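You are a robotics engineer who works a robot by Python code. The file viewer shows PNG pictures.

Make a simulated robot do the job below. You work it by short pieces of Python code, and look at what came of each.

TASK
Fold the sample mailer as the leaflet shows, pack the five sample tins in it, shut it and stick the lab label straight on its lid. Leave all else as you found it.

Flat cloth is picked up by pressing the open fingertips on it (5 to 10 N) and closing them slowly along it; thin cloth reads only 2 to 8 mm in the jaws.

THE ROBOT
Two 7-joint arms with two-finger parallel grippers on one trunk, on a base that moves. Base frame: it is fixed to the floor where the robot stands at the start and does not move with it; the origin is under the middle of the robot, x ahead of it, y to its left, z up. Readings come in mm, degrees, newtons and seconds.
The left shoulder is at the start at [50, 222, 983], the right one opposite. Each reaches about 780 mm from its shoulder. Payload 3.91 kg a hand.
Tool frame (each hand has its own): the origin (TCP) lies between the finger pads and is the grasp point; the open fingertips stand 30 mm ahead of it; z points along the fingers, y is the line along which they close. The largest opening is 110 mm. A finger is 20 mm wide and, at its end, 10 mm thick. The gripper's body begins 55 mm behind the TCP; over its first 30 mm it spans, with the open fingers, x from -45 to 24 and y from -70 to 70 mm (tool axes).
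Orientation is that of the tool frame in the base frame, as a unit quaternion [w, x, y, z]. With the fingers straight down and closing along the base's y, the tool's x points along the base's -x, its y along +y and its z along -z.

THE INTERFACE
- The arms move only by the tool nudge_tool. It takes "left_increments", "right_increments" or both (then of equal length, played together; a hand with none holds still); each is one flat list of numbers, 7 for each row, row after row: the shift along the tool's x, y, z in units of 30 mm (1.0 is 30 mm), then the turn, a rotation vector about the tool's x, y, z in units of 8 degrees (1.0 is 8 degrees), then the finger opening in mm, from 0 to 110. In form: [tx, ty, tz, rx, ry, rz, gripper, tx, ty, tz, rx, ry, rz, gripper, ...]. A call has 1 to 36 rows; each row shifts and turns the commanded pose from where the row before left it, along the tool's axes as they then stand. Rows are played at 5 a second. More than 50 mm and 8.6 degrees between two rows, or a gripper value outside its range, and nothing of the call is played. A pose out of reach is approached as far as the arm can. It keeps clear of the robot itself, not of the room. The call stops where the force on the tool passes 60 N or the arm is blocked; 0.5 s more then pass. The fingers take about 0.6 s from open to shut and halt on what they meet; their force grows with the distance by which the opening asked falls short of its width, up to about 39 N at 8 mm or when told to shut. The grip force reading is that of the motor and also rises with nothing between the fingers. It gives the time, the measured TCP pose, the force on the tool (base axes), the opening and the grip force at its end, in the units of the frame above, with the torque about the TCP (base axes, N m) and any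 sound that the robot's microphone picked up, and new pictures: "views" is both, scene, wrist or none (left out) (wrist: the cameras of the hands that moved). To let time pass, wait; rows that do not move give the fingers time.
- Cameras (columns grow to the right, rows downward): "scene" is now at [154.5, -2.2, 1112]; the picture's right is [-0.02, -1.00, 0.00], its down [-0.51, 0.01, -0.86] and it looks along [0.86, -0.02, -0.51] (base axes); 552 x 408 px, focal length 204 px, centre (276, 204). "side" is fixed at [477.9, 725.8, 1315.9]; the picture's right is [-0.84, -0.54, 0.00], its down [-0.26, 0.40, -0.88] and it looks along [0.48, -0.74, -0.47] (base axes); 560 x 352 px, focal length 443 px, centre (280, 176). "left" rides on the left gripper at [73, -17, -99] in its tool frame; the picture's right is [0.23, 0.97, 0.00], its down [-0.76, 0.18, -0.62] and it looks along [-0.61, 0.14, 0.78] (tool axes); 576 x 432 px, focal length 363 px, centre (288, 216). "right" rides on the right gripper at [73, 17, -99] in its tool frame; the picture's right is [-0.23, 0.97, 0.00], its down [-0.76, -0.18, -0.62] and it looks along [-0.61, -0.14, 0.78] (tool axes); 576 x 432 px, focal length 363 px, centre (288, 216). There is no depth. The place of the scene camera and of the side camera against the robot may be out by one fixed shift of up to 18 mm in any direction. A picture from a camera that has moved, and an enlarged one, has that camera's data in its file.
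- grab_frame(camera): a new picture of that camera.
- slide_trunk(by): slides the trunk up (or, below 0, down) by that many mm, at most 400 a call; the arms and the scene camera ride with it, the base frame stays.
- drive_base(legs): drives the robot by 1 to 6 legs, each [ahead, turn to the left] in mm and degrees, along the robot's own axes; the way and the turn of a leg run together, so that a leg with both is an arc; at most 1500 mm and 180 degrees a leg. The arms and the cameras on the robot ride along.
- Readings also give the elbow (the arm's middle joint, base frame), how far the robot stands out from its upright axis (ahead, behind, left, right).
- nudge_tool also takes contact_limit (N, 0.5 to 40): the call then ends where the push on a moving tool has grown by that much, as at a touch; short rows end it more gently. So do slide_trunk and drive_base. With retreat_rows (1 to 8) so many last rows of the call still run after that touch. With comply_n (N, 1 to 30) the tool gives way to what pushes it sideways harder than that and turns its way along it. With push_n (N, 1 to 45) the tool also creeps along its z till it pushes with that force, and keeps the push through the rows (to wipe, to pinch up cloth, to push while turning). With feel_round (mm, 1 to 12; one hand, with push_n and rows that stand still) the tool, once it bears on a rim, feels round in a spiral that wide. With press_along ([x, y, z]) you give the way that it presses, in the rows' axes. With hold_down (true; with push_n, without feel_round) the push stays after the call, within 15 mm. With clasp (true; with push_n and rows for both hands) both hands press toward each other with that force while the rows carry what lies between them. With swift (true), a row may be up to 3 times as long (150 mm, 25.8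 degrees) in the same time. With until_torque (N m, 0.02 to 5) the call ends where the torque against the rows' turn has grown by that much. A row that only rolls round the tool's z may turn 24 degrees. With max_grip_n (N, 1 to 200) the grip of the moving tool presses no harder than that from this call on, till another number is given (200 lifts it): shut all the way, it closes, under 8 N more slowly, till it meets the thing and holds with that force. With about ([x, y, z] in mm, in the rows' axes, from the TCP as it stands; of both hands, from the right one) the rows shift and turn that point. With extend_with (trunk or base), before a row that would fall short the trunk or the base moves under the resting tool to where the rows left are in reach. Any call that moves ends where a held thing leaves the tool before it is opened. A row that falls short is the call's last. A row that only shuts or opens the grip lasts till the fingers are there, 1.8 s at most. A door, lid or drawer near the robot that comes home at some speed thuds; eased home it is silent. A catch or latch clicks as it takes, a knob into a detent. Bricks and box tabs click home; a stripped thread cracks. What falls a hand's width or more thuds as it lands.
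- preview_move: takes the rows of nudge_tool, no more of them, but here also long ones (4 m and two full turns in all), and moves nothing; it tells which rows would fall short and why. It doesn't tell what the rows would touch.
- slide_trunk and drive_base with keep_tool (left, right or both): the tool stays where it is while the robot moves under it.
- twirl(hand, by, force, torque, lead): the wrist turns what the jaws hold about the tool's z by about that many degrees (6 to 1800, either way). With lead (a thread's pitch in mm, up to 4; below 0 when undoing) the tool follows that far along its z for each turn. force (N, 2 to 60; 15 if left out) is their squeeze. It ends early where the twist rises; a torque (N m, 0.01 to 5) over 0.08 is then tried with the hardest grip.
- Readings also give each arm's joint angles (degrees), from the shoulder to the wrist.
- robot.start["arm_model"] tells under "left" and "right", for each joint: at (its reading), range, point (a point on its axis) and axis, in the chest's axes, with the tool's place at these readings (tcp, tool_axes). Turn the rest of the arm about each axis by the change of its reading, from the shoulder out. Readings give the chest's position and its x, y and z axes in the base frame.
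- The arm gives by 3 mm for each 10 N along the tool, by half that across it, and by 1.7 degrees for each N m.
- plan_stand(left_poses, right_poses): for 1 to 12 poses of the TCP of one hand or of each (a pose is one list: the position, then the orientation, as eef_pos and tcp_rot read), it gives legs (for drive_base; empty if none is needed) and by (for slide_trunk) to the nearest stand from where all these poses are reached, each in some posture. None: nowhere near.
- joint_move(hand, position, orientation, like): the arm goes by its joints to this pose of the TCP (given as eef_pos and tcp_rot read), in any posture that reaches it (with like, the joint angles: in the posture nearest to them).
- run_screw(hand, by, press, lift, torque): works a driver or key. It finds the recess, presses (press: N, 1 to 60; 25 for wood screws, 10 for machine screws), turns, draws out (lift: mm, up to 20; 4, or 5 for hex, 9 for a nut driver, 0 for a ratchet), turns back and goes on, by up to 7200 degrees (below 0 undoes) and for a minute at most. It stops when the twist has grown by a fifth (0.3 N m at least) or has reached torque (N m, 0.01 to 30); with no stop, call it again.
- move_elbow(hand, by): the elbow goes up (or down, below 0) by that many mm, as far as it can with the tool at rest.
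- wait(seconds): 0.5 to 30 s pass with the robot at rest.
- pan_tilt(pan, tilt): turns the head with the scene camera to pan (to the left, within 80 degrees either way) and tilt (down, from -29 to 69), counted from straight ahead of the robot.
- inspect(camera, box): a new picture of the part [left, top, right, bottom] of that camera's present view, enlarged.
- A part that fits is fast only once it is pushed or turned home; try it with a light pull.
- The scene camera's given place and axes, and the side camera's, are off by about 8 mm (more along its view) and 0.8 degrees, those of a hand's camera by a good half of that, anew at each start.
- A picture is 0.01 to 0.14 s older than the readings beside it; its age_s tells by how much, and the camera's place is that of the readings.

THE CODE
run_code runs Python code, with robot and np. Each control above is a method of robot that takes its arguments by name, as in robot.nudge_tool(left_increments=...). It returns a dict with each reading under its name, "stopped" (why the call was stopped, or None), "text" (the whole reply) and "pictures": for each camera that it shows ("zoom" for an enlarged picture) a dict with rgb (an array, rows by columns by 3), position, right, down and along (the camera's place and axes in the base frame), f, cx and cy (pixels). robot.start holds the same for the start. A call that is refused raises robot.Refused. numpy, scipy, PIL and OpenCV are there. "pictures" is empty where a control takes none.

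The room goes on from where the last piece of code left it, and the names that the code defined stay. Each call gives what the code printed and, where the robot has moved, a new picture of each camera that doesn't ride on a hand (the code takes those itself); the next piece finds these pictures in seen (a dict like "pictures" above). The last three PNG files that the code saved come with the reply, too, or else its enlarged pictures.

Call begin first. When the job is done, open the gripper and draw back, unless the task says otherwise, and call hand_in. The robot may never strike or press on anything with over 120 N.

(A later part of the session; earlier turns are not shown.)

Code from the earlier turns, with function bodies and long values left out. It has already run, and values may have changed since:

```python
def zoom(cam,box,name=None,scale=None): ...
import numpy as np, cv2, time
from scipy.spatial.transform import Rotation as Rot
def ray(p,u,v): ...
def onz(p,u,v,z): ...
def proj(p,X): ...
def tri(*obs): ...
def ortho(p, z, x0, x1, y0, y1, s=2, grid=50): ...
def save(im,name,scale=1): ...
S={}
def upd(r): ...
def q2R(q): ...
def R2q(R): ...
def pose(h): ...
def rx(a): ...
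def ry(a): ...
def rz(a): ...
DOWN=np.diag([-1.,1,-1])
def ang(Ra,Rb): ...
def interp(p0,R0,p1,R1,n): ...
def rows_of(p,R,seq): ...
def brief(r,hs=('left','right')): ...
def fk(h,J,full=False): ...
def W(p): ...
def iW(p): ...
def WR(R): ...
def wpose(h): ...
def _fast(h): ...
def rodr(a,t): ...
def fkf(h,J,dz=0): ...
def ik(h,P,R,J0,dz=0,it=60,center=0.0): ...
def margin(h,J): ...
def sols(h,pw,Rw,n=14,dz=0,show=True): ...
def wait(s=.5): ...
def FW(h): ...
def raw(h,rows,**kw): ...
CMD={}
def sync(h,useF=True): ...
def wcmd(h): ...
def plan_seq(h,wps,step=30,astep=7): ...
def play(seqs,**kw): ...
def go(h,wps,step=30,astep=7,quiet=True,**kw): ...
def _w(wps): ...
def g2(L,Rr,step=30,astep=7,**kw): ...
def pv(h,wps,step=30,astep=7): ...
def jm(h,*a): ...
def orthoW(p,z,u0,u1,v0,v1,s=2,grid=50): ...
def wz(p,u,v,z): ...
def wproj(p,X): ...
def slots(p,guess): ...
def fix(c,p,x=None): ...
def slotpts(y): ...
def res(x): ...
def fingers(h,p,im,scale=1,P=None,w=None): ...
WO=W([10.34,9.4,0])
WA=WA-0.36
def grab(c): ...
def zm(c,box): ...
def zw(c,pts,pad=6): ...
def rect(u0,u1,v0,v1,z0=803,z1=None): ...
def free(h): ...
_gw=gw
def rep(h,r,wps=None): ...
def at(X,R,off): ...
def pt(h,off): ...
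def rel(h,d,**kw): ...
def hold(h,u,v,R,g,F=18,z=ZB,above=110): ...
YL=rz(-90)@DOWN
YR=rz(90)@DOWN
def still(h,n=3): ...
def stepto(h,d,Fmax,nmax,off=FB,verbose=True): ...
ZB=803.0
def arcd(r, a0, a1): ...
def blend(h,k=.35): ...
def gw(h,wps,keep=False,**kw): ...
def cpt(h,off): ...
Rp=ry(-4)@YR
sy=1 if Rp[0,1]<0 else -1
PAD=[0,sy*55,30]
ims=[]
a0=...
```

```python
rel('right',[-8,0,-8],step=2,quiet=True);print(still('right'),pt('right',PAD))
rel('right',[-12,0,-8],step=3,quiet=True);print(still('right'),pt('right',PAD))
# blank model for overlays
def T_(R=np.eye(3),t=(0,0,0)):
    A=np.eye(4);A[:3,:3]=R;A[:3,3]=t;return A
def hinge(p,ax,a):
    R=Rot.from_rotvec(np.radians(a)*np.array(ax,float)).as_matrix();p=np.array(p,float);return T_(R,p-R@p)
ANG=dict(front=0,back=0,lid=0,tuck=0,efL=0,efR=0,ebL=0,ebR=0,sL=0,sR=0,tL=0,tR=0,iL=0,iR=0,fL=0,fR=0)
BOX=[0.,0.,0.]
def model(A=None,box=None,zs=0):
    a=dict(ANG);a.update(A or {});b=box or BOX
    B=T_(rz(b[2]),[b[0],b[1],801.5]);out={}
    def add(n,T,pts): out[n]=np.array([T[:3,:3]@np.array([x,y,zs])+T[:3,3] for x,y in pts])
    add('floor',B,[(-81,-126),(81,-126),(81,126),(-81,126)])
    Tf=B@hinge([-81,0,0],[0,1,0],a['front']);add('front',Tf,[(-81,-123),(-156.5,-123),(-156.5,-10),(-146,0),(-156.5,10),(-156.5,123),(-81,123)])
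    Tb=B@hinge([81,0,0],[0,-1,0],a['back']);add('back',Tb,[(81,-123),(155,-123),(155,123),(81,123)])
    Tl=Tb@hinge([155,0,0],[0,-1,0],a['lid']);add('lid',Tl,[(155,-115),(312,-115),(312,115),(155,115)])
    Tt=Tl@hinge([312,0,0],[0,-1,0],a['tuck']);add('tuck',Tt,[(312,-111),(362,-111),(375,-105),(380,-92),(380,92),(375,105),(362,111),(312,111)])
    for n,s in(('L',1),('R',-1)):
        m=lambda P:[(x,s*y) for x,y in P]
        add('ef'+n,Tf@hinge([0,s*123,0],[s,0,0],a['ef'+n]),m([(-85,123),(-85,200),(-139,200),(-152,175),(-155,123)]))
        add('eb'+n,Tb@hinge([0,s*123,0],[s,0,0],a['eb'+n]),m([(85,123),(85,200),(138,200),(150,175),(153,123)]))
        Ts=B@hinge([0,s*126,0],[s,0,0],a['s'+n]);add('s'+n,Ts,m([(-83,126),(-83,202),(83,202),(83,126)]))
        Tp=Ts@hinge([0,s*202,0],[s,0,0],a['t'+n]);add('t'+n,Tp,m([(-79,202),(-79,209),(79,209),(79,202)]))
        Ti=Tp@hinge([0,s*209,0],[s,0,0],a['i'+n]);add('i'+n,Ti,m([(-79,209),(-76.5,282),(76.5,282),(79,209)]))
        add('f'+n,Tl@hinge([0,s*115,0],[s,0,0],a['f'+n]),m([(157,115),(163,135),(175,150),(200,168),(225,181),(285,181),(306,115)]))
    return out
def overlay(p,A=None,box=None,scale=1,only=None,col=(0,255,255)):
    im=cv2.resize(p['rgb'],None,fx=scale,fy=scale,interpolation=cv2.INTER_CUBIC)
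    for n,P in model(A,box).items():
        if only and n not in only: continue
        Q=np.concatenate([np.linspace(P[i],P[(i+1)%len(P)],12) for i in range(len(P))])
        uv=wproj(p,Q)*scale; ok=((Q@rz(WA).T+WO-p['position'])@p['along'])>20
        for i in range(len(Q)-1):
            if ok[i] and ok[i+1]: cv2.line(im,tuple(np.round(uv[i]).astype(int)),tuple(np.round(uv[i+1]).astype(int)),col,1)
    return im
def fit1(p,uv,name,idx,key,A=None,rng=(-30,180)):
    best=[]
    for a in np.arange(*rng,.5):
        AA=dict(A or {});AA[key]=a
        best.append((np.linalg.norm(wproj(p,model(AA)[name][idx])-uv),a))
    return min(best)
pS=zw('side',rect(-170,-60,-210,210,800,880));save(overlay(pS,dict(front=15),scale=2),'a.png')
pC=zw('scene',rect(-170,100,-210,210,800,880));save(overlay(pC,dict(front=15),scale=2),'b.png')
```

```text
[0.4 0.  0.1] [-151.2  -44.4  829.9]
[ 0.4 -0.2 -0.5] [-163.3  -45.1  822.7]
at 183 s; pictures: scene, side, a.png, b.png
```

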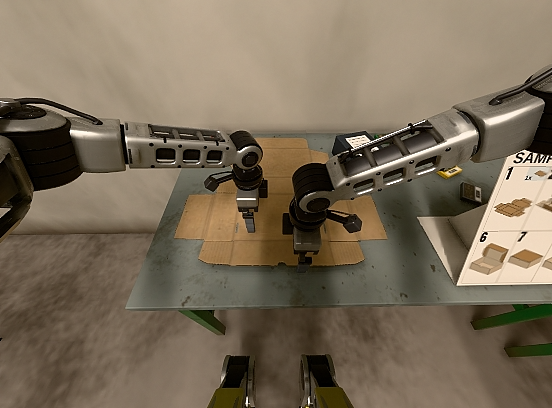

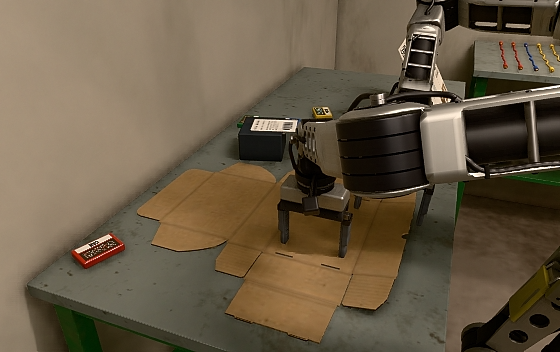

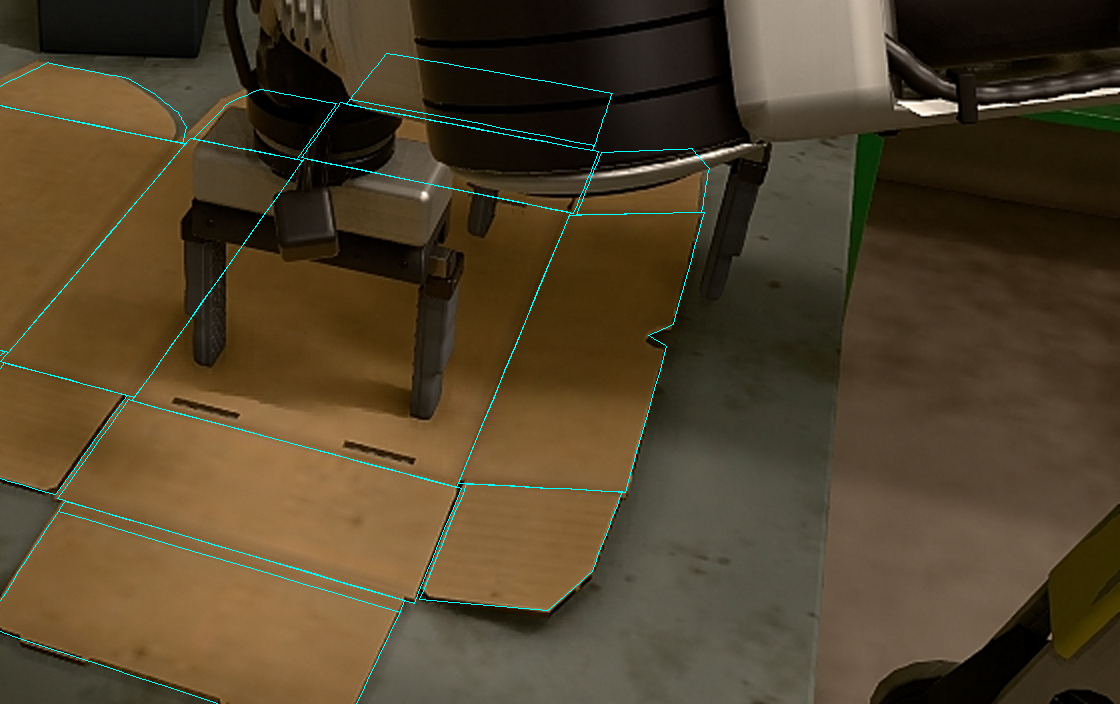

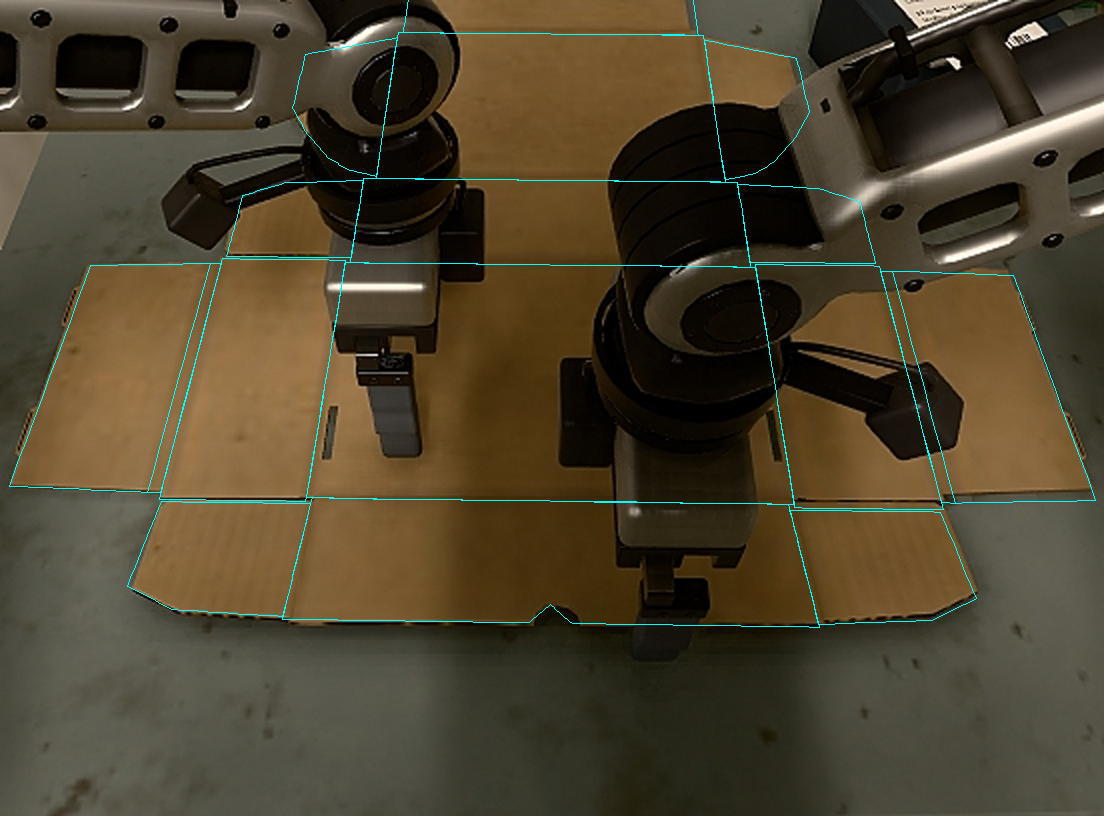

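```python
R45=ry(-45)@YR
def fpt(th,r,off=1.5):  # point on outer face of front wall
    t=np.radians(th);return np.array([-81-r*np.cos(t)-off*np.sin(t),801.5+r*np.sin(t)-off*np.cos(t)])
def P3(uz,v): return [uz[0],v,uz[1]]
wps=[(at([-175,-45,825],R45,PAD),R45,110),(at([-170,-45,811],R45,PAD),R45,110),(at([-150,-45,811],R45,PAD),R45,110)]
pv('right',wps)
gw('right',wps,step=10,astep=6)
e=np.array([.707,-.707])*10
for th in(20,30,45):
    gw('right',[(at(P3(fpt(th,75.5)+e,-45),R45,PAD),R45)],keep=True,step=4,quiet=True);print(th,still('right'),pt('right',PAD))
for th in(60,75,90,103):
    gw('right',[(at(P3(fpt(t,65.5),-45),R45,PAD),R45) for t in(th-7,th)],keep=True,step=5,quiet=True);print(th,still('right'),pt('right',PAD))
```

```text
every row is in reach
t=186 right p=[-131.4  -43.9  870.9] F=[-0.1  0.1  0.2] w=110.1 J=[  89    6 -132  129   28  -93   51]
20 [-2.2  1.  -0.7] [-145.4  -44.1  818.5]
30 [-1.8 -1.6 -2.1] [-142.   -44.6  831.2]
45 [-4.6 -1.1 -1.1] [-131.4  -43.4  845.2]
60 [-5.3 -1.   0.2] [-117.6  -43.6  857. ]
75 [-2.9  0.6 -1.7] [-102.5  -43.4  862.9]
90 [-3.4  0.1  0.5] [-82.9 -43.2 867.2]
103 [-3.5 -0.   2.1] [-68.6 -42.6 868.4]
at 199 s; pictures: scene, side
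```

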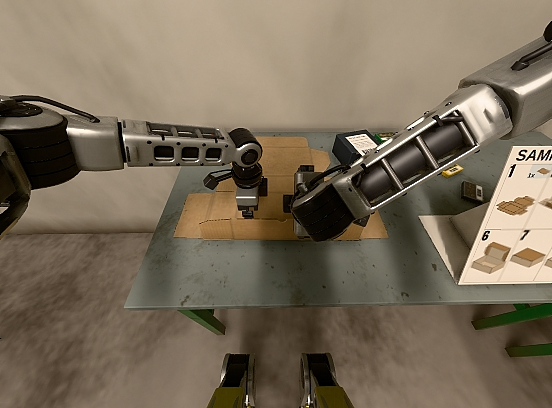

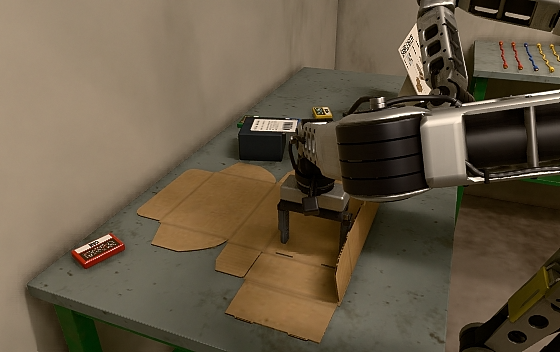

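```python
gw('right',[(at(P3(fpt(t,65.5),-45),R45,PAD),R45) for t in(90,75,60)],keep=True,step=6,quiet=True);print(still('right'))
pS=zw('side',rect(-170,-60,-210,210,800,880));save(overlay(pS,dict(front=80),scale=2,only=['floor','front','efL','sL']),'a.png')
```

```text
[0.3 1.  0.3]
at 202 s; pictures: scene, side, a.png
```

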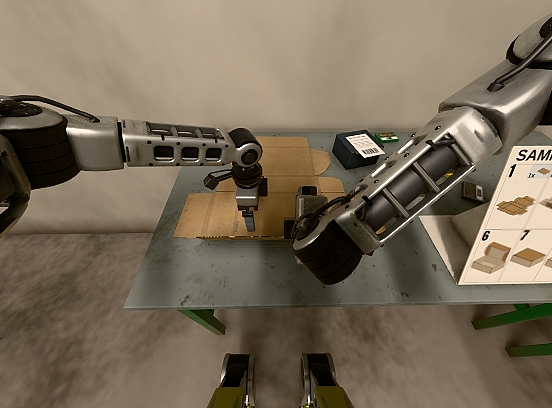

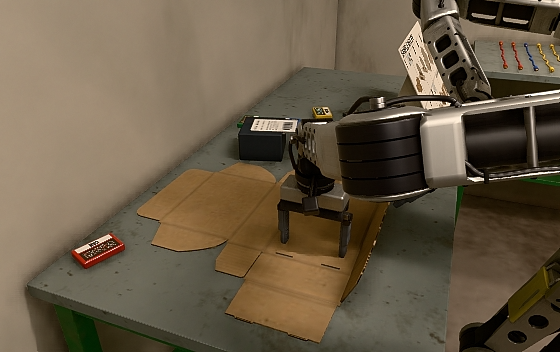

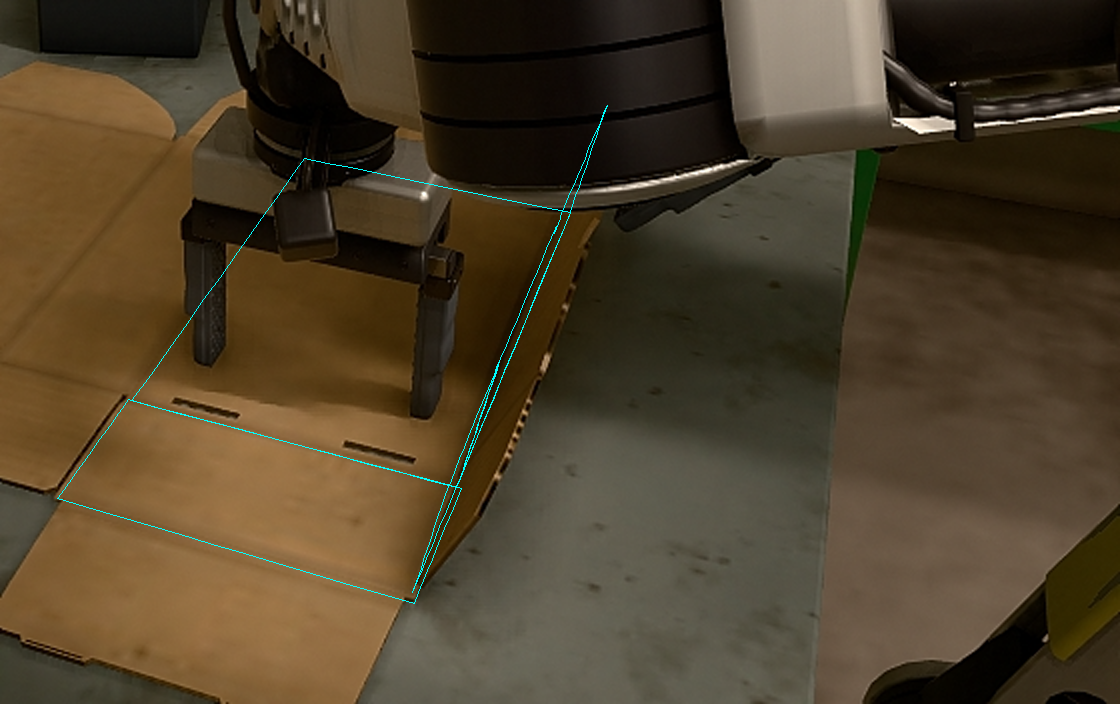

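```python
print(fit1(pS,np.array([481,517])/2,'efL',2,'front'))
def lift(h,dz=110,g=None):
    sync(h,False);p,R=wcmd(h);return gw(h,[(p+[0,0,dz],R,g)],keep=True,quiet=True)
lift('left',20)
hold('left',40,85,YL,36,F=22,above=20)
TIP=[0,0,30]
p,R=wcmd('right')
gw('right',[(p+[-10,0,10],R,110)],quiet=True)
gw('right',[(at([-140,-45,900],R45,TIP),R45,110)],quiet=True)
gw('right',[(at([-140,-45,900],R45,TIP),R45,0),(at([-140,-45,900],R45,TIP),R45,0),(at([-135,-45,865],R45,TIP),R45,0)])
print(R45)
```

```text
(np.float64(1.5270033857751883), np.float64(64.0))
t=206 left p=[ 40.6  87.6 833.3] F=[-5.9  5.  23.3] w=36.0 J=[  78   17 -103   69   85  -71  -36]
t=209 right p=[-155.4  -44.1  885.6] F=[0.3 0.  0.2] w=0.0 J=[  88    4 -132  132   30  -98   53]
[[-0.  -0.7  0.7]
 [-1.   0.   0. ]
 [-0.  -0.7 -0.7]]
at 209 s; pictures: scene, side
```

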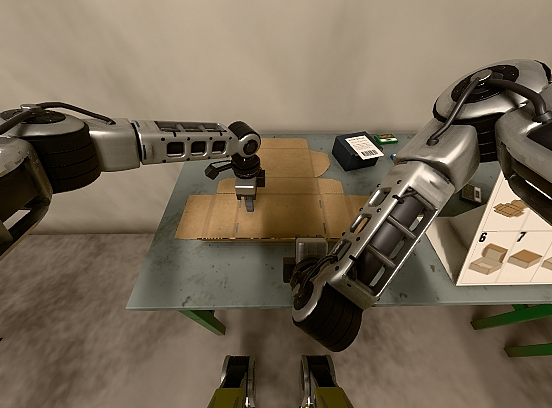

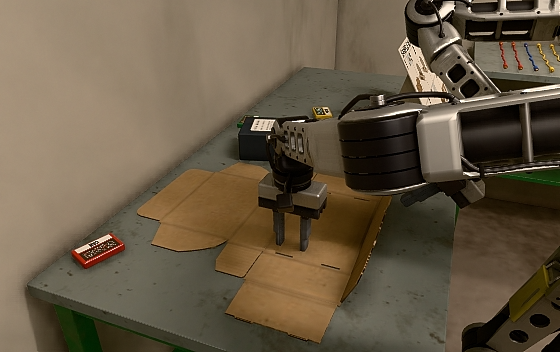

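```python
UC=[0,-8,29]
def push_front(ths,v=-45,r=62,R=R45,off=UC,step=6):
    gw('right',[(at(P3(fpt(t,r),v),R,off),R) for t in ths],keep=True,step=step,quiet=True)
    F=still('right');X=pt('right',off);print(ths[-1],F,X,'ang %.1f'%np.degrees(np.arctan2(X[2]-801.5,-81-X[0])))
push_front([58,65,75,85,95,105])
push_front([112,120])
push_front([127,135])
pS0=zw('side',rect(-170,-20,-210,210,800,880))
wait(1.5);print(FW('right'))
push_front([125,115,105,95,85,75,65])
pS=zw('side',rect(-170,-20,-210,210,800,880))
save(np.vstack([overlay(pS0,dict(front=135),scale=1.5,only=['floor','front','efL','sL']),overlay(pS,dict(front=90),scale=1.5,only=['floor','front','efL','sL'])]),'a.png')
```

```text
105 [-2.1 -0.4 -0.6] [-66.7 -45.9 861.9] ang 103.3
120 [-3.1 -0.5  2.8] [-51.3 -44.4 854.6] ang 119.3
135 [-4.2  1.3  2.8] [-39.5 -45.1 846. ] ang 133.0
[-2.4  0.9  2.1]
65 [ 0.3  0.2 -0.5] [-108.8  -45.9  856.5] ang 63.2
at 223 s; pictures: scene, side, a.png
```

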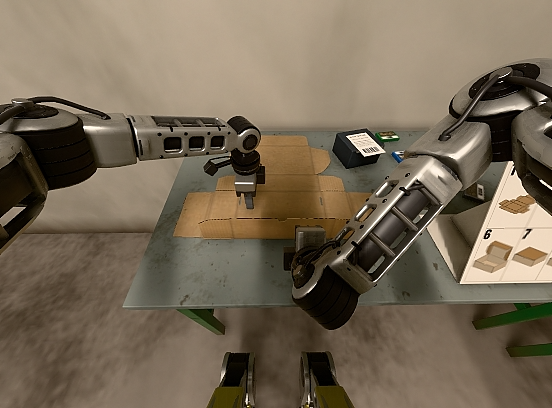

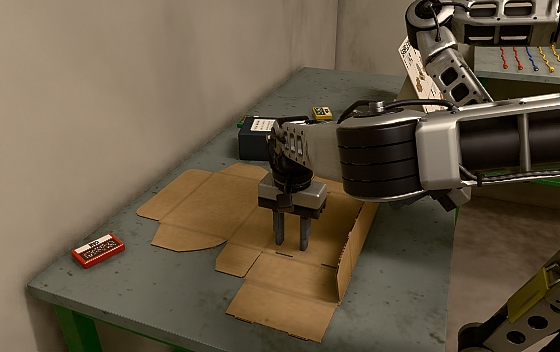

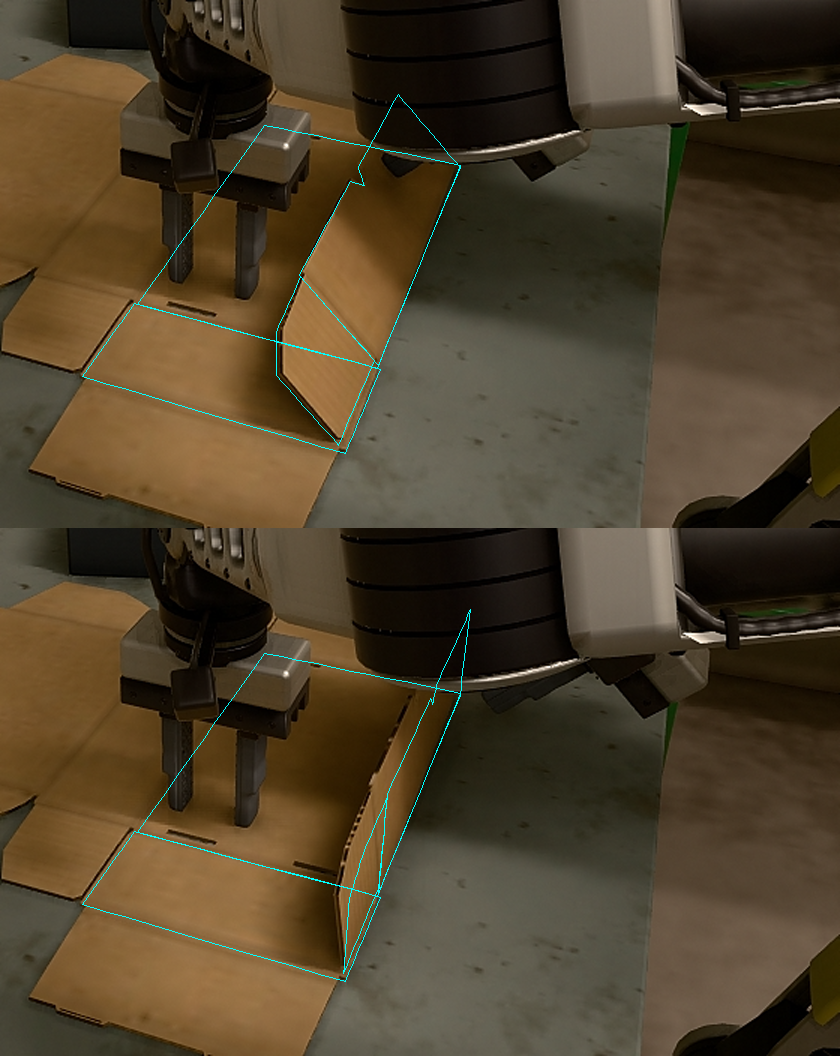

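```python
print(fit1(pS,np.array([337,893-528])/1.5,'efL',2,'front'))
print(iW(S['chest position']),S['robot x, y, heading'])
def fin(th,r): return fpt(th,r,-1.5)
LC=[0,8,29]
def pull_front(ths,v=-45,r=62,R=YR,off=LC,step=6):
    gw('right',[(at(P3(fin(t,r),v),R,off),R) for t in ths],keep=True,step=step,quiet=True)
    F=still('right');X=pt('right',off);print(ths[-1],F,X,'ang %.1f'%np.degrees(np.arctan2(X[2]-801.5,-81-X[0])))
R20=ry(-15)@YR
gw('right',[(at([-120,-45,905],R45,TIP),R45,0),(at([-45,-50,905],YR,TIP),YR,0),(at([-45,-50,865],YR,TIP),YR,0)])
pull_front([105,95,85,75,66],v=-50)
pull_front([75,85,95,110],v=-50)
pS=zw('side',rect(-170,-20,-210,210,800,880))
save(overlay(pS,dict(front=90),scale=2,only=['floor','front','efL','sL']),'a.png')
```

```text
(np.float64(2.3764947868275343), np.float64(97.0))
[-466.1   -1.3 1176. ] [325.9, -9.9, 10.1]
t=225 right p=[-43.5 -50.  894.5] F=[-0.1  0.1 -0.3] w=0.0 J=[  91   21 -109   97   89  -72  -13]
66 [1.4 0.8 0.3] [-105.6  -49.1  858.9] ang 66.8
110 [-0.2  0.5 -0.8] [-59.  -50.5 859.8] ang 110.7
at 231 s; pictures: scene, side, a.png
```

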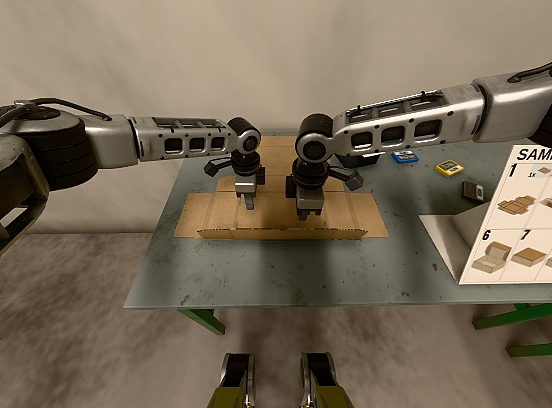

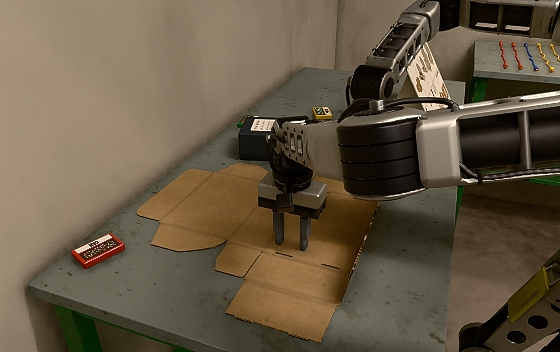

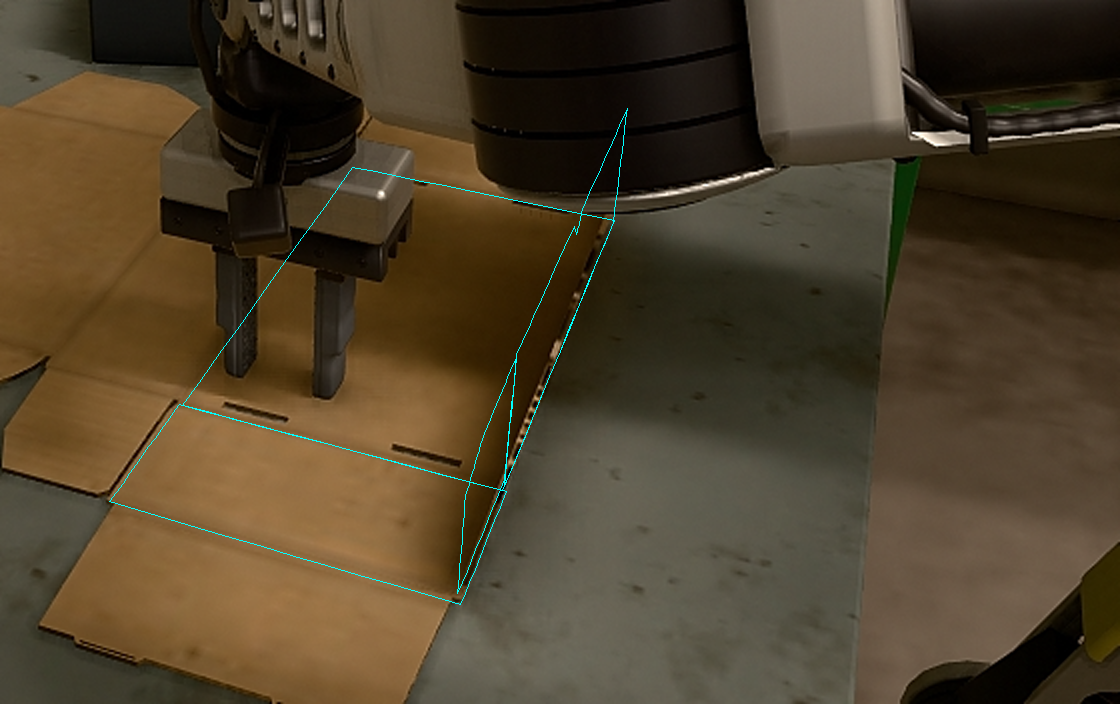

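```python
R20=ry(-20)@YR
gw('right',[(at([-58,-55,900],YR,TIP),YR,0),(at([-130,-55,900],R20,TIP),R20,0),(at([-125,-55,860],R20,TIP),R20,0)])
push_front([68,75,85,95,105,115,121,127],v=-55,R=R20)
wait(1.0)
push_front([115,105,95,85,75,65],v=-55,R=R20)
pS=zw('side',rect(-170,-20,-210,210,800,880))
save(overlay(pS,dict(front=90),scale=2,only=['floor','front','efL','sL']),'a.png')
```

```text
t=233 right p=[-132.8  -53.2  888.4] F=[-0.1  0.2  0.3] w=0.0 J=[  94   20 -119  128   57  -74   27] ERR [2.5 1.8 0.2]
127 [-1.2  1.6  2.8] [-45.7 -54.2 853.4] ang 124.2
65 [ 0.2 -1.3 -1.6] [-107.4  -55.2  857.1] ang 64.6
at 242 s; pictures: scene, side, a.png
```

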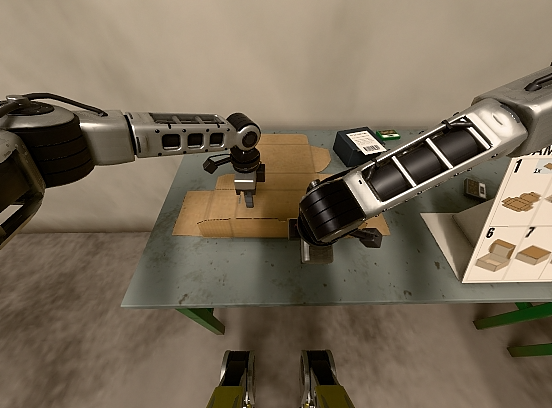

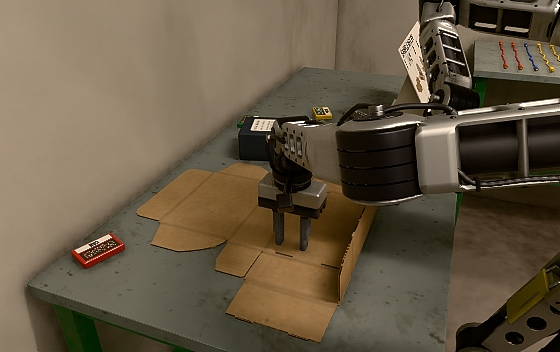

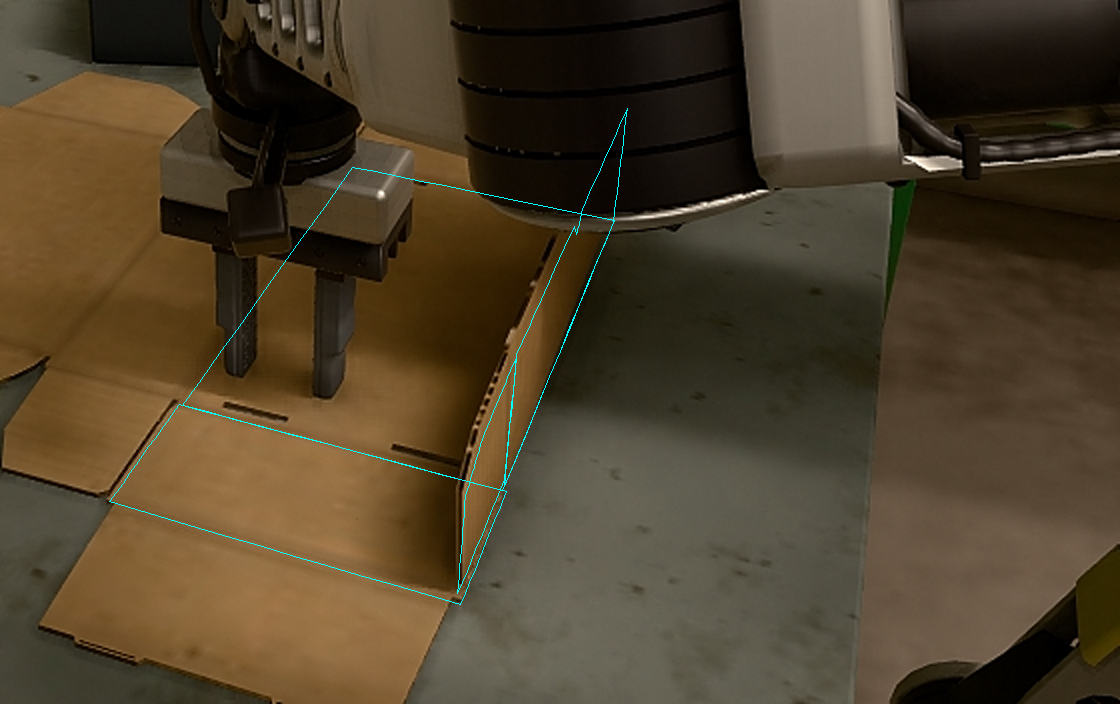

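```python
ANG['front']=93
TO,TA=WO.copy(),WA
def T2W(p): return iW(rz(TA)@np.array(p,float)+TO)
def W2T(p): return (W(p)-TO)@rz(TA)
gw('right',[(at([-125,-60,920],R20,TIP),R20,0),([-90,-190,1030],rz(45)@DOWN,0)],quiet=True)
lift('left',20)
hold('left',5,10,YL,100,F=8,above=20)
p,R=wcmd('left')
r=play({'left':plan_seq('left',_w([(p+[-90,55,0],R)]),step=6)},push_n=8);rep('left',r)
lift('left',110)
gw('left',[([-60,280,1060],rz(-45)@DOWN,110)])
p=zw('scene',rect(-200,100,-250,350));save(orthoW(p,ZB,-260,320,-300,400,s=1.5,grid=50),'a.png')
```

```text
t=249 left p=[  5.7   7.2 832.7] F=[-1.4  1.   7.4] w=99.8 J=[  78    8 -102   72   82  -73  -25]
t=253 left p=[-83.3  64.4 833.1] F=[ 1.8 -1.4  9.1] w=99.7 J=[  78   25 -105  102   74  -73   -9]
t=256 left p=[ -58.1  280.  1055.3] F=[0.2 0.6 0. ] w=109.9 J=[100  62 -89 110  98 -97   3] ERR [ 1.9  0.  -4.7]
at 256 s; pictures: scene, side, a.png
```

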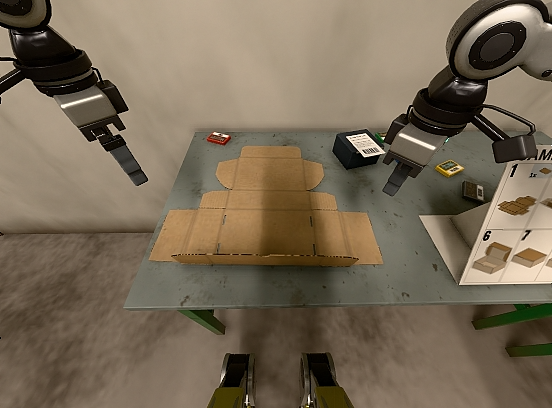

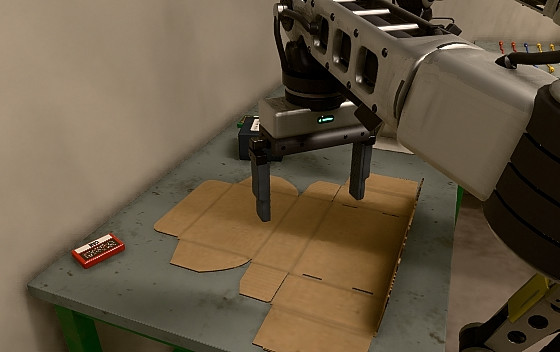

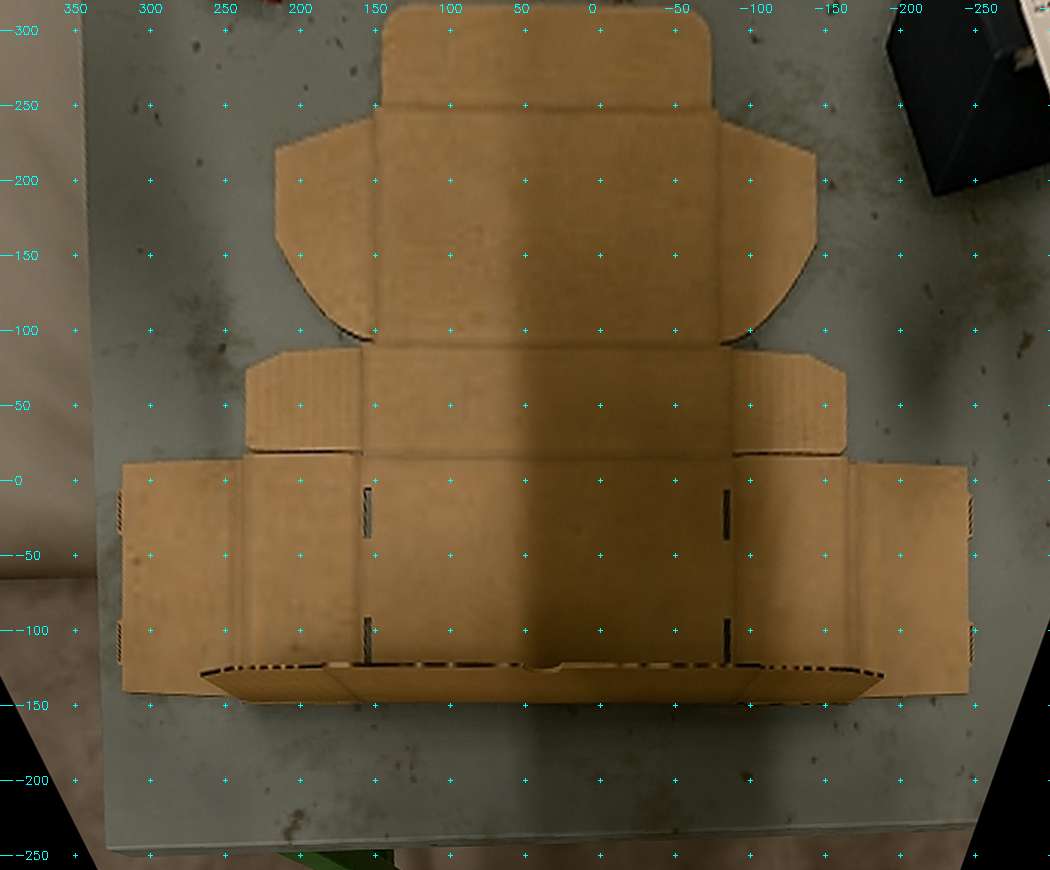

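```python
def locate(du=0,dv=0,apply=True,cam='scene'):
    global WO,WA
    p=zw(cam,rect(du-70,du+90,dv-140,dv+140))
    g={k:(du+su*43.3,dv+sv*119.6) for k,(su,sv) in {'FL':(-1,1),'BL':(1,1),'FR':(-1,-1),'BR':(1,-1)}.items()}
    o=slots(p,g)
    print({k:(np.round(v[1][:2],1).tolist(),v[2]) for k,v in o.items()})
    if 'BL' in o and 'BR' in o:
        a,b=np.array(o['BL'][1]),np.array(o['BR'][1]);d=a-b
        an=np.degrees(np.arctan2(-d[0],d[1]));c=(a+b)/2-rz(an)@[43.3,0,0];c[2]=0
        print('box at',c,'%.2f deg'%an)
        if apply: WO=W(c);WA+=an
locate(-66,35)
print('shoulders',iW(np.array(S['chest position'])+np.array(S['chest axes']).T@[50,222,0]))
# lift lid flap: left pad pushes along -v, tool pitched forward
for pit in(0,15,25,35):
    Rl=ry(-pit)@rx(-4)@DOWN
    sols('left',at([265,189,803],Rl,[0,55,30]),Rl,n=1);print(pit,Rl[:,2])
```

```text
{'BL': ([-21.6, 155.2], 34.0), 'FR': ([-108.4, -84.2], 33.0), 'BR': ([-22.6, -84.1], 34.0)}
box at [-65.4  35.7   0. ] -0.24 deg
shoulders [-352.1  184.7 1177.6]
0 [ 0.  -0.1 -1. ]
left [ 70.   5. -66.  22.  63. -64.  13.] m=20 elbow [ -70.  200. 1082.] (cur)
15 [ 0.3 -0.1 -1. ]
left [ 63.  17. -68.  48.  54. -58.  29.] m=40 elbow [ -91.  260. 1054.] (cur)
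25 [ 0.4 -0.1 -0.9]
left [ 57.  23. -67.  60.  41. -52.  39.] m=46 elbow [-112.  287. 1032.] (cur)
35 [ 0.6 -0.1 -0.8]
at 256 s; pictures: 311_zoom.png
```

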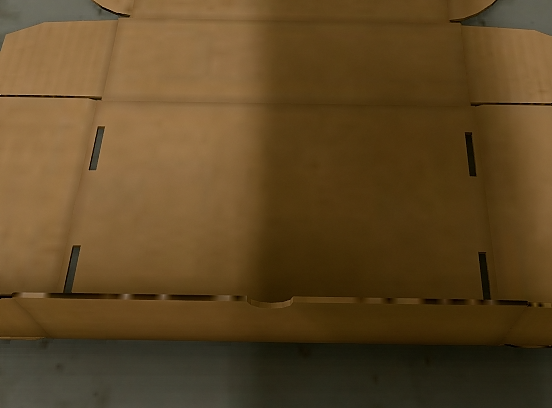

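```python
hold('right',8,-30,YR,100,F=35,above=120)
def find_edge(h,X,R,off,dirv,g=110,Fe=4,back=8,above=900):
    # X: edge point (u,v); dirv: unit push direction
    d=np.array(dirv,float);S0=np.array([X[0],X[1],0.])-d*back
    gw(h,[(at(S0+[0,0,above],R,off),R,g),(at(S0+[0,0,812],R,off),R,g)],quiet=True)
    gw(h,[(at(S0+[0,0,805],R,off),R,g)],quiet=True)
    ok=stepto(h,[0,0,-1],1.6,10,off=off,verbose=False);F=FW(h)
    rel(h,[0,0,max(0,(F[2]-.8)/3.3)],quiet=True);print('table',ok,F,cpt(h,off))
    rel(h,d*(back-3.5),quiet=True,step=2)
    ok=stepto(h,d,Fe,12,off=off,verbose=False);print('edge',ok,FW(h),pt(h,off),cpt(h,off))
    return ok
Rl=ry(-3)@rx(-4)@DOWN;PL=[0,55,30]
find_edge('left',[255,181],Rl,PL,[0,-1,0],Fe=4.5)
print(S['left_joint angles'])
save(grab('left')['rgb'],'a.png',1.5)
```

```text
t=262 right p=[  7.  -30.4 831.6] F=[-3.8 -7.2 35.6] w=99.6 J=[  83   10 -112   88   84  -67   -9]
table False [ 0.1 -0.5 -0.4] [241.8 192.8 888.1]
edge False [-0.2 -0.4 -0.5] [239.9 181.5 893.1] [241.8 176.3 888.1]
[80.0, -2.3, -52.5, 8.1, 54.4, -81.8, 4.7]
at 303 s; pictures: scene, side, a.png
```

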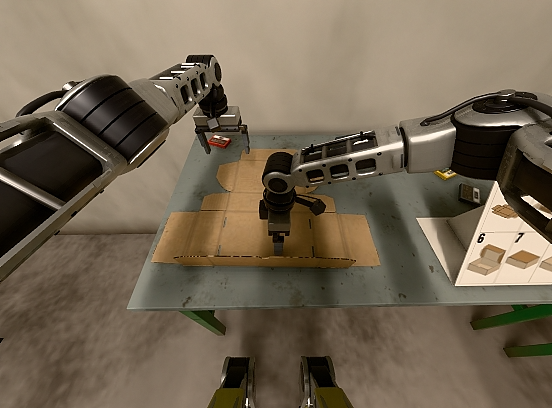

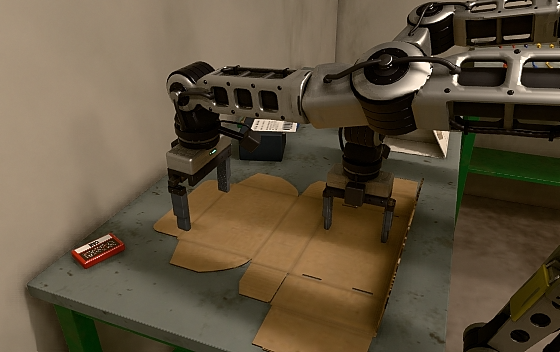

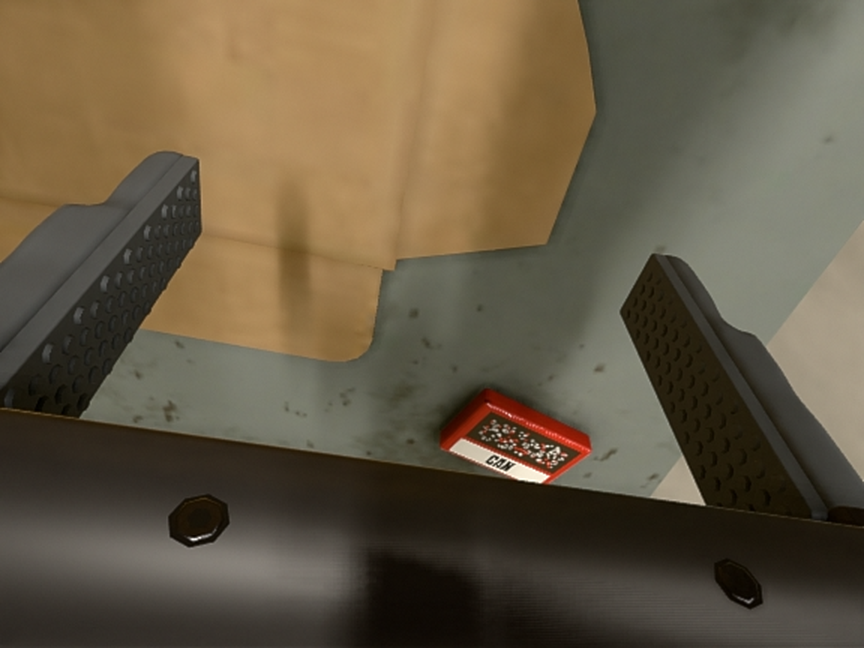

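```python
print(iW(S['chest position']),S['chest axes'],S['robot x, y, heading'],S['trunk travel left (down, up)'])
sync('left',False)
P,R,pts,_=fkf('left',S['left_joint angles']);print(iW(P),wpose('left')[0],iW(pts[1]),iW(pts[5]),np.linalg.norm(pts[1]-pts[5]))
for pit in(3,10,15,20):
    Rl=ry(-pit)@rx(-4)@DOWN
    print(pit);pv('left',[(at([245,189,880],Rl,PL),Rl),(at([245,189,800],Rl,PL),Rl)])
```

```text
[-401.9  -38.  1190.3] [[0.9845, 0.1756, 0.0025], [-0.1756, 0.9845, 0.0004], [-0.0024, -0.0009, 1.0]] [325.9, -9.9, 10.1] [-431.0, 51.0]
[234.2 128.1 925.6] [235.8 128.5 926.3] [-355.8  185.1 1190.5] [ 224.5  139.6 1115. ] 586.9483169336918
3
left hand would fall short: row 1, 2, 3, 4 (row 1: the arm is stretched; short by 15.0 mm and 2.0 degrees; the last pose is in reach with the trunk moved by -150.0 mm; with extend_with the robot looks for a place from which the rows are in reach)
10
every row is in reach
15
every row is in reach
20
every row is in reach
at 303 s; pictures: scene, side
```

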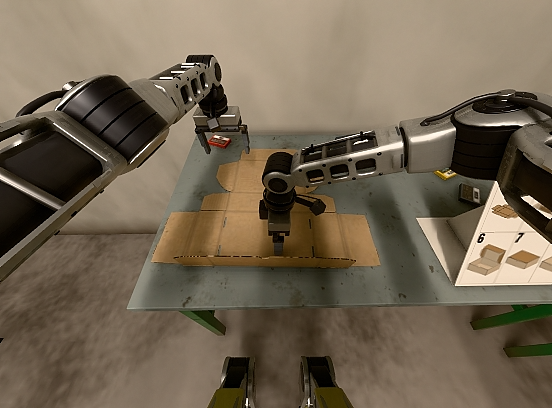

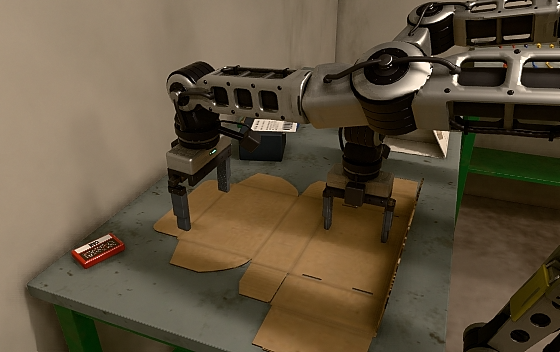

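```python
Rl=ry(-13)@rx(-4)@DOWN;PL=[10,55,30]
pv('left',[(at([232,189,880],Rl,PL),Rl),(at([232,189,800],Rl,PL),Rl)])
find_edge('left',[232,181],Rl,PL,[0,-1,0],Fe=4.5,above=880)
print(S['left_joint angles'])
save(grab('left')['rgb'],'a.png',1.5)
```

```text
every row is in reach
table True [0.3 0.2 1.9] [232.  189.  800.3]
edge True [0.  4.6 3.8] [232.4 184.1 800.3] [232.  182.5 800.3]
[64.0, 7.6, -55.4, 31.5, 50.6, -69.2, 17.1]
at 316 s; pictures: scene, side, a.png
```

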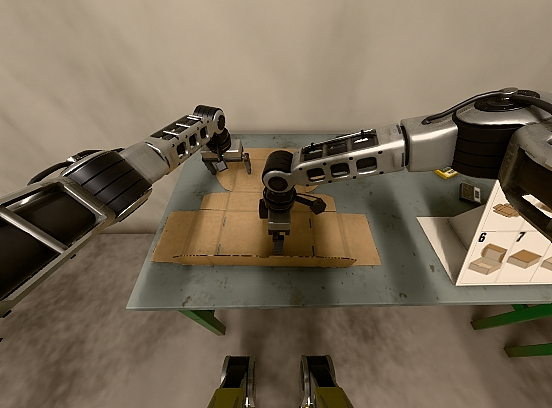

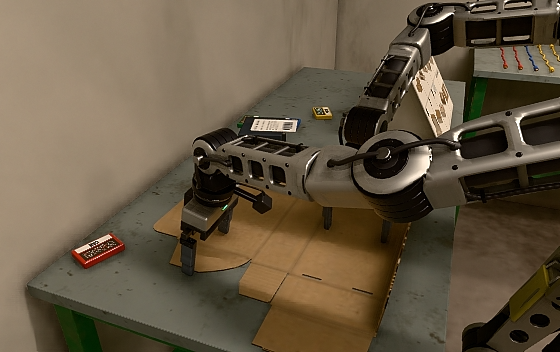

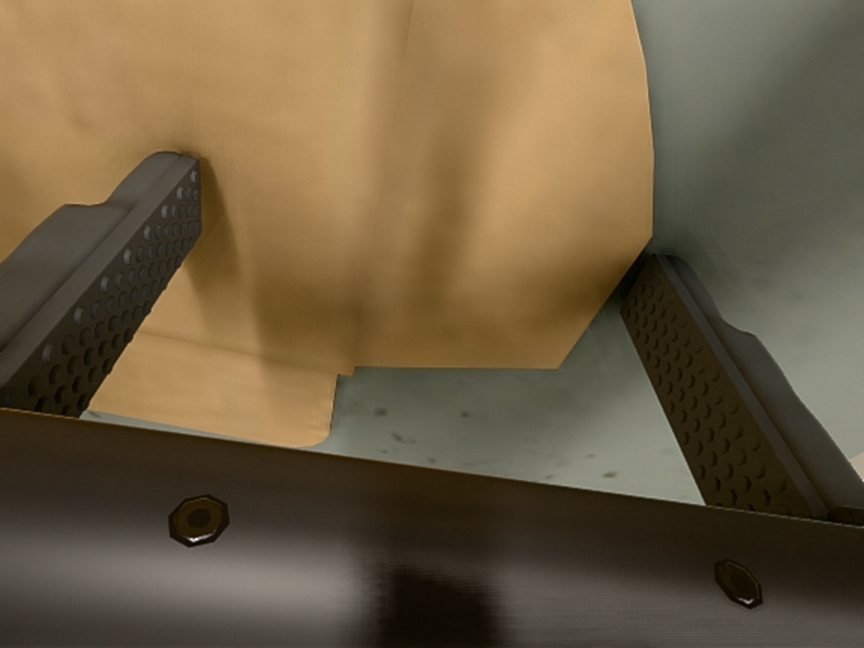

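```python
def slide_to_edge(h,d,off,Fe=4.5,n=14,verbose=True):
    d=np.array(d,float);F=still(h)
    for i in range(n):
        dz=max(0,(F[2]-1.0)/3.3) if F[2]>1.5 else 0
        rel(h,d*(1.0 if dz<.3 else .3)+[0,0,dz],quiet=True);F=still(h)
        if verbose: print(pt(h,off),F)
        if -F@d>Fe and -F@d>2+1.5*F[2]: return True
    return False
def lift_edge(h,d,off,steps,Ft=5.5,extra=None,k=.45):
    # steps: list of (inward, up[, extra vector])
    d=np.array(d,float);F=FW(h)
    for s in steps:
        corr=np.clip((Ft+F@d)*k,-1.5,2)
        mv=d*(s[0]+corr)+[0,0,s[1]]+(np.array(s[2]) if len(s)>2 else 0)
        rel(h,mv,quiet=True,step=1.5);F=still(h);print(pt(h,off),F)
        if -F@d<1.2 and abs(F[2])<1.2: print('lost');return False
    return True
if slide_to_edge('left',[0,-1,0],PL):
    lift_edge('left',[0,-1,0],PL,[(0,2),(0,3),(.2,4),(.3,4),(.4,4),(.5,4)])
save(grab('left')['rgb'],'a.png',1.5)
```

```text
[232.4 184.  800.3] [-0.3  3.1  3.2]
[233.4 181.1 800.2] [-0.1 -0.2  1.7]
[233.2 181.1 800.1] [-1.5 -1.   2.8]
[234.1 181.9 799.6] [-0.6 -0.3  1.3]
[234.1 181.6 799.5] [0.4 1.3 1.1]
[234.1 181.7 799.7] [1.  2.6 0.7]
[234.1 181.6 799.6] [1.3 4.2 0.6]
[233.9 180.8 800. ] [0.6 5.5 0.8]
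[233.1 180.1 800.8] [ 0.7  6.  -0.7]
[233.3 179.8 806.3] [2.3 5.  0.1]
[233.6 179.8 809.7] [ 1.8  6.9 -0.4]
[234.2 179.3 812.3] [0.8 6.  0. ]
[232.9 175.4 818.8] [-0.1  0.3 -0.3]
lost
at 333 s; pictures: scene, side, a.png
```

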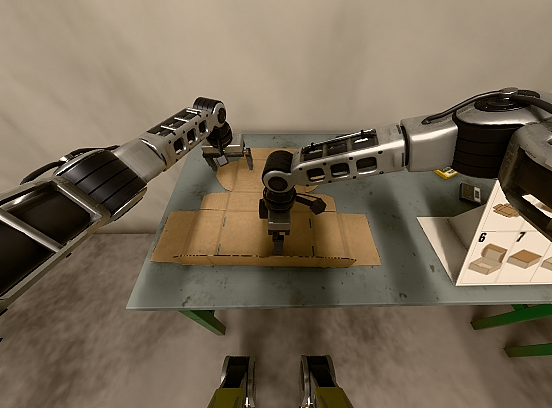

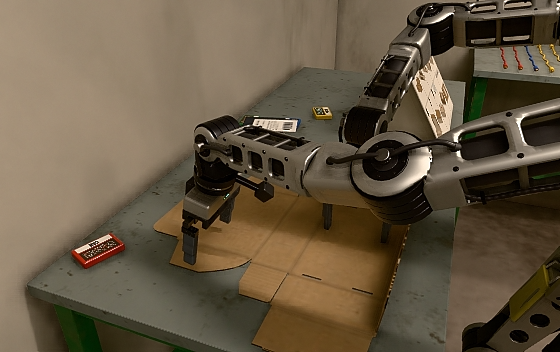

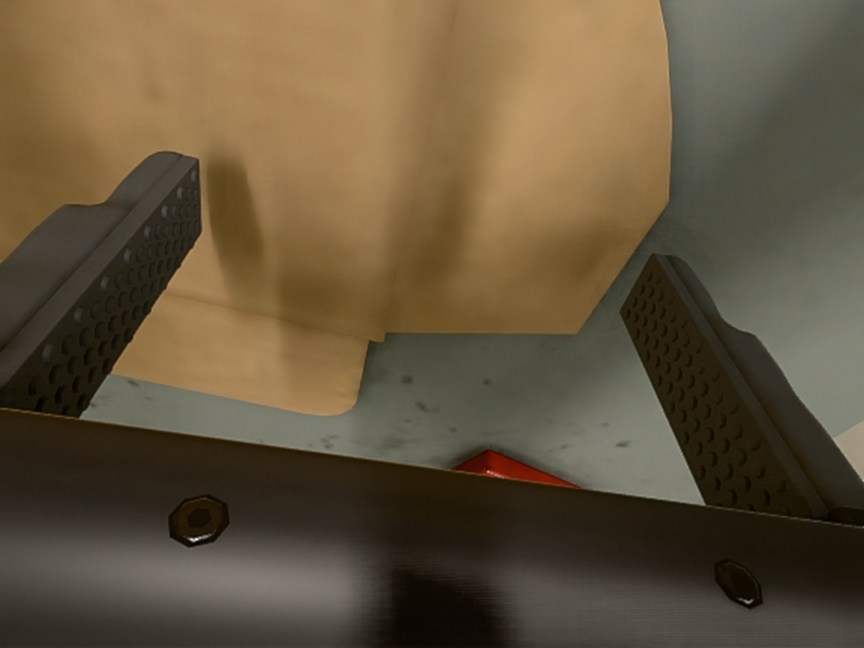

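```python
lift('left',60);lift('right',25)
p,R=wcmd('left');gw('left',[(p+[-60,0,0],R)],quiet=True)
r=upd(robot.slide_trunk(by=-90,keep_tool='both'));sync('left',False);sync('right',False);rep('left',r);rep('right',r)
print(iW(S['chest position']),iW(S['right_elbow']))
for pit in(2,4,6,8):
    Rl=ry(-pit)@rx(-3)@DOWN
    print(pit);pv('left',[(at([228,189,850],Rl,PL),Rl),(at([228,189,800],Rl,PL),Rl)])
```

```text
t=337 left p=[173.9 124.4 910.6] F=[ 0.1 -0.3  0.5] w=109.9 J=[ 66  23 -50  76  55 -99  36]
t=337 right p=[  7.2 -30.  842.3] F=[ 0.1 -0.3  0.5] w=99.6 J=[  92   13 -106   95   91  -75   -8]
[-398.5  -38.  1099.1] [ -49.4 -303.  1106.8]
2
every row is in reach
4
every row is in reach
6
every row is in reach
8
every row is in reach
at 337 s; pictures: scene, side
```

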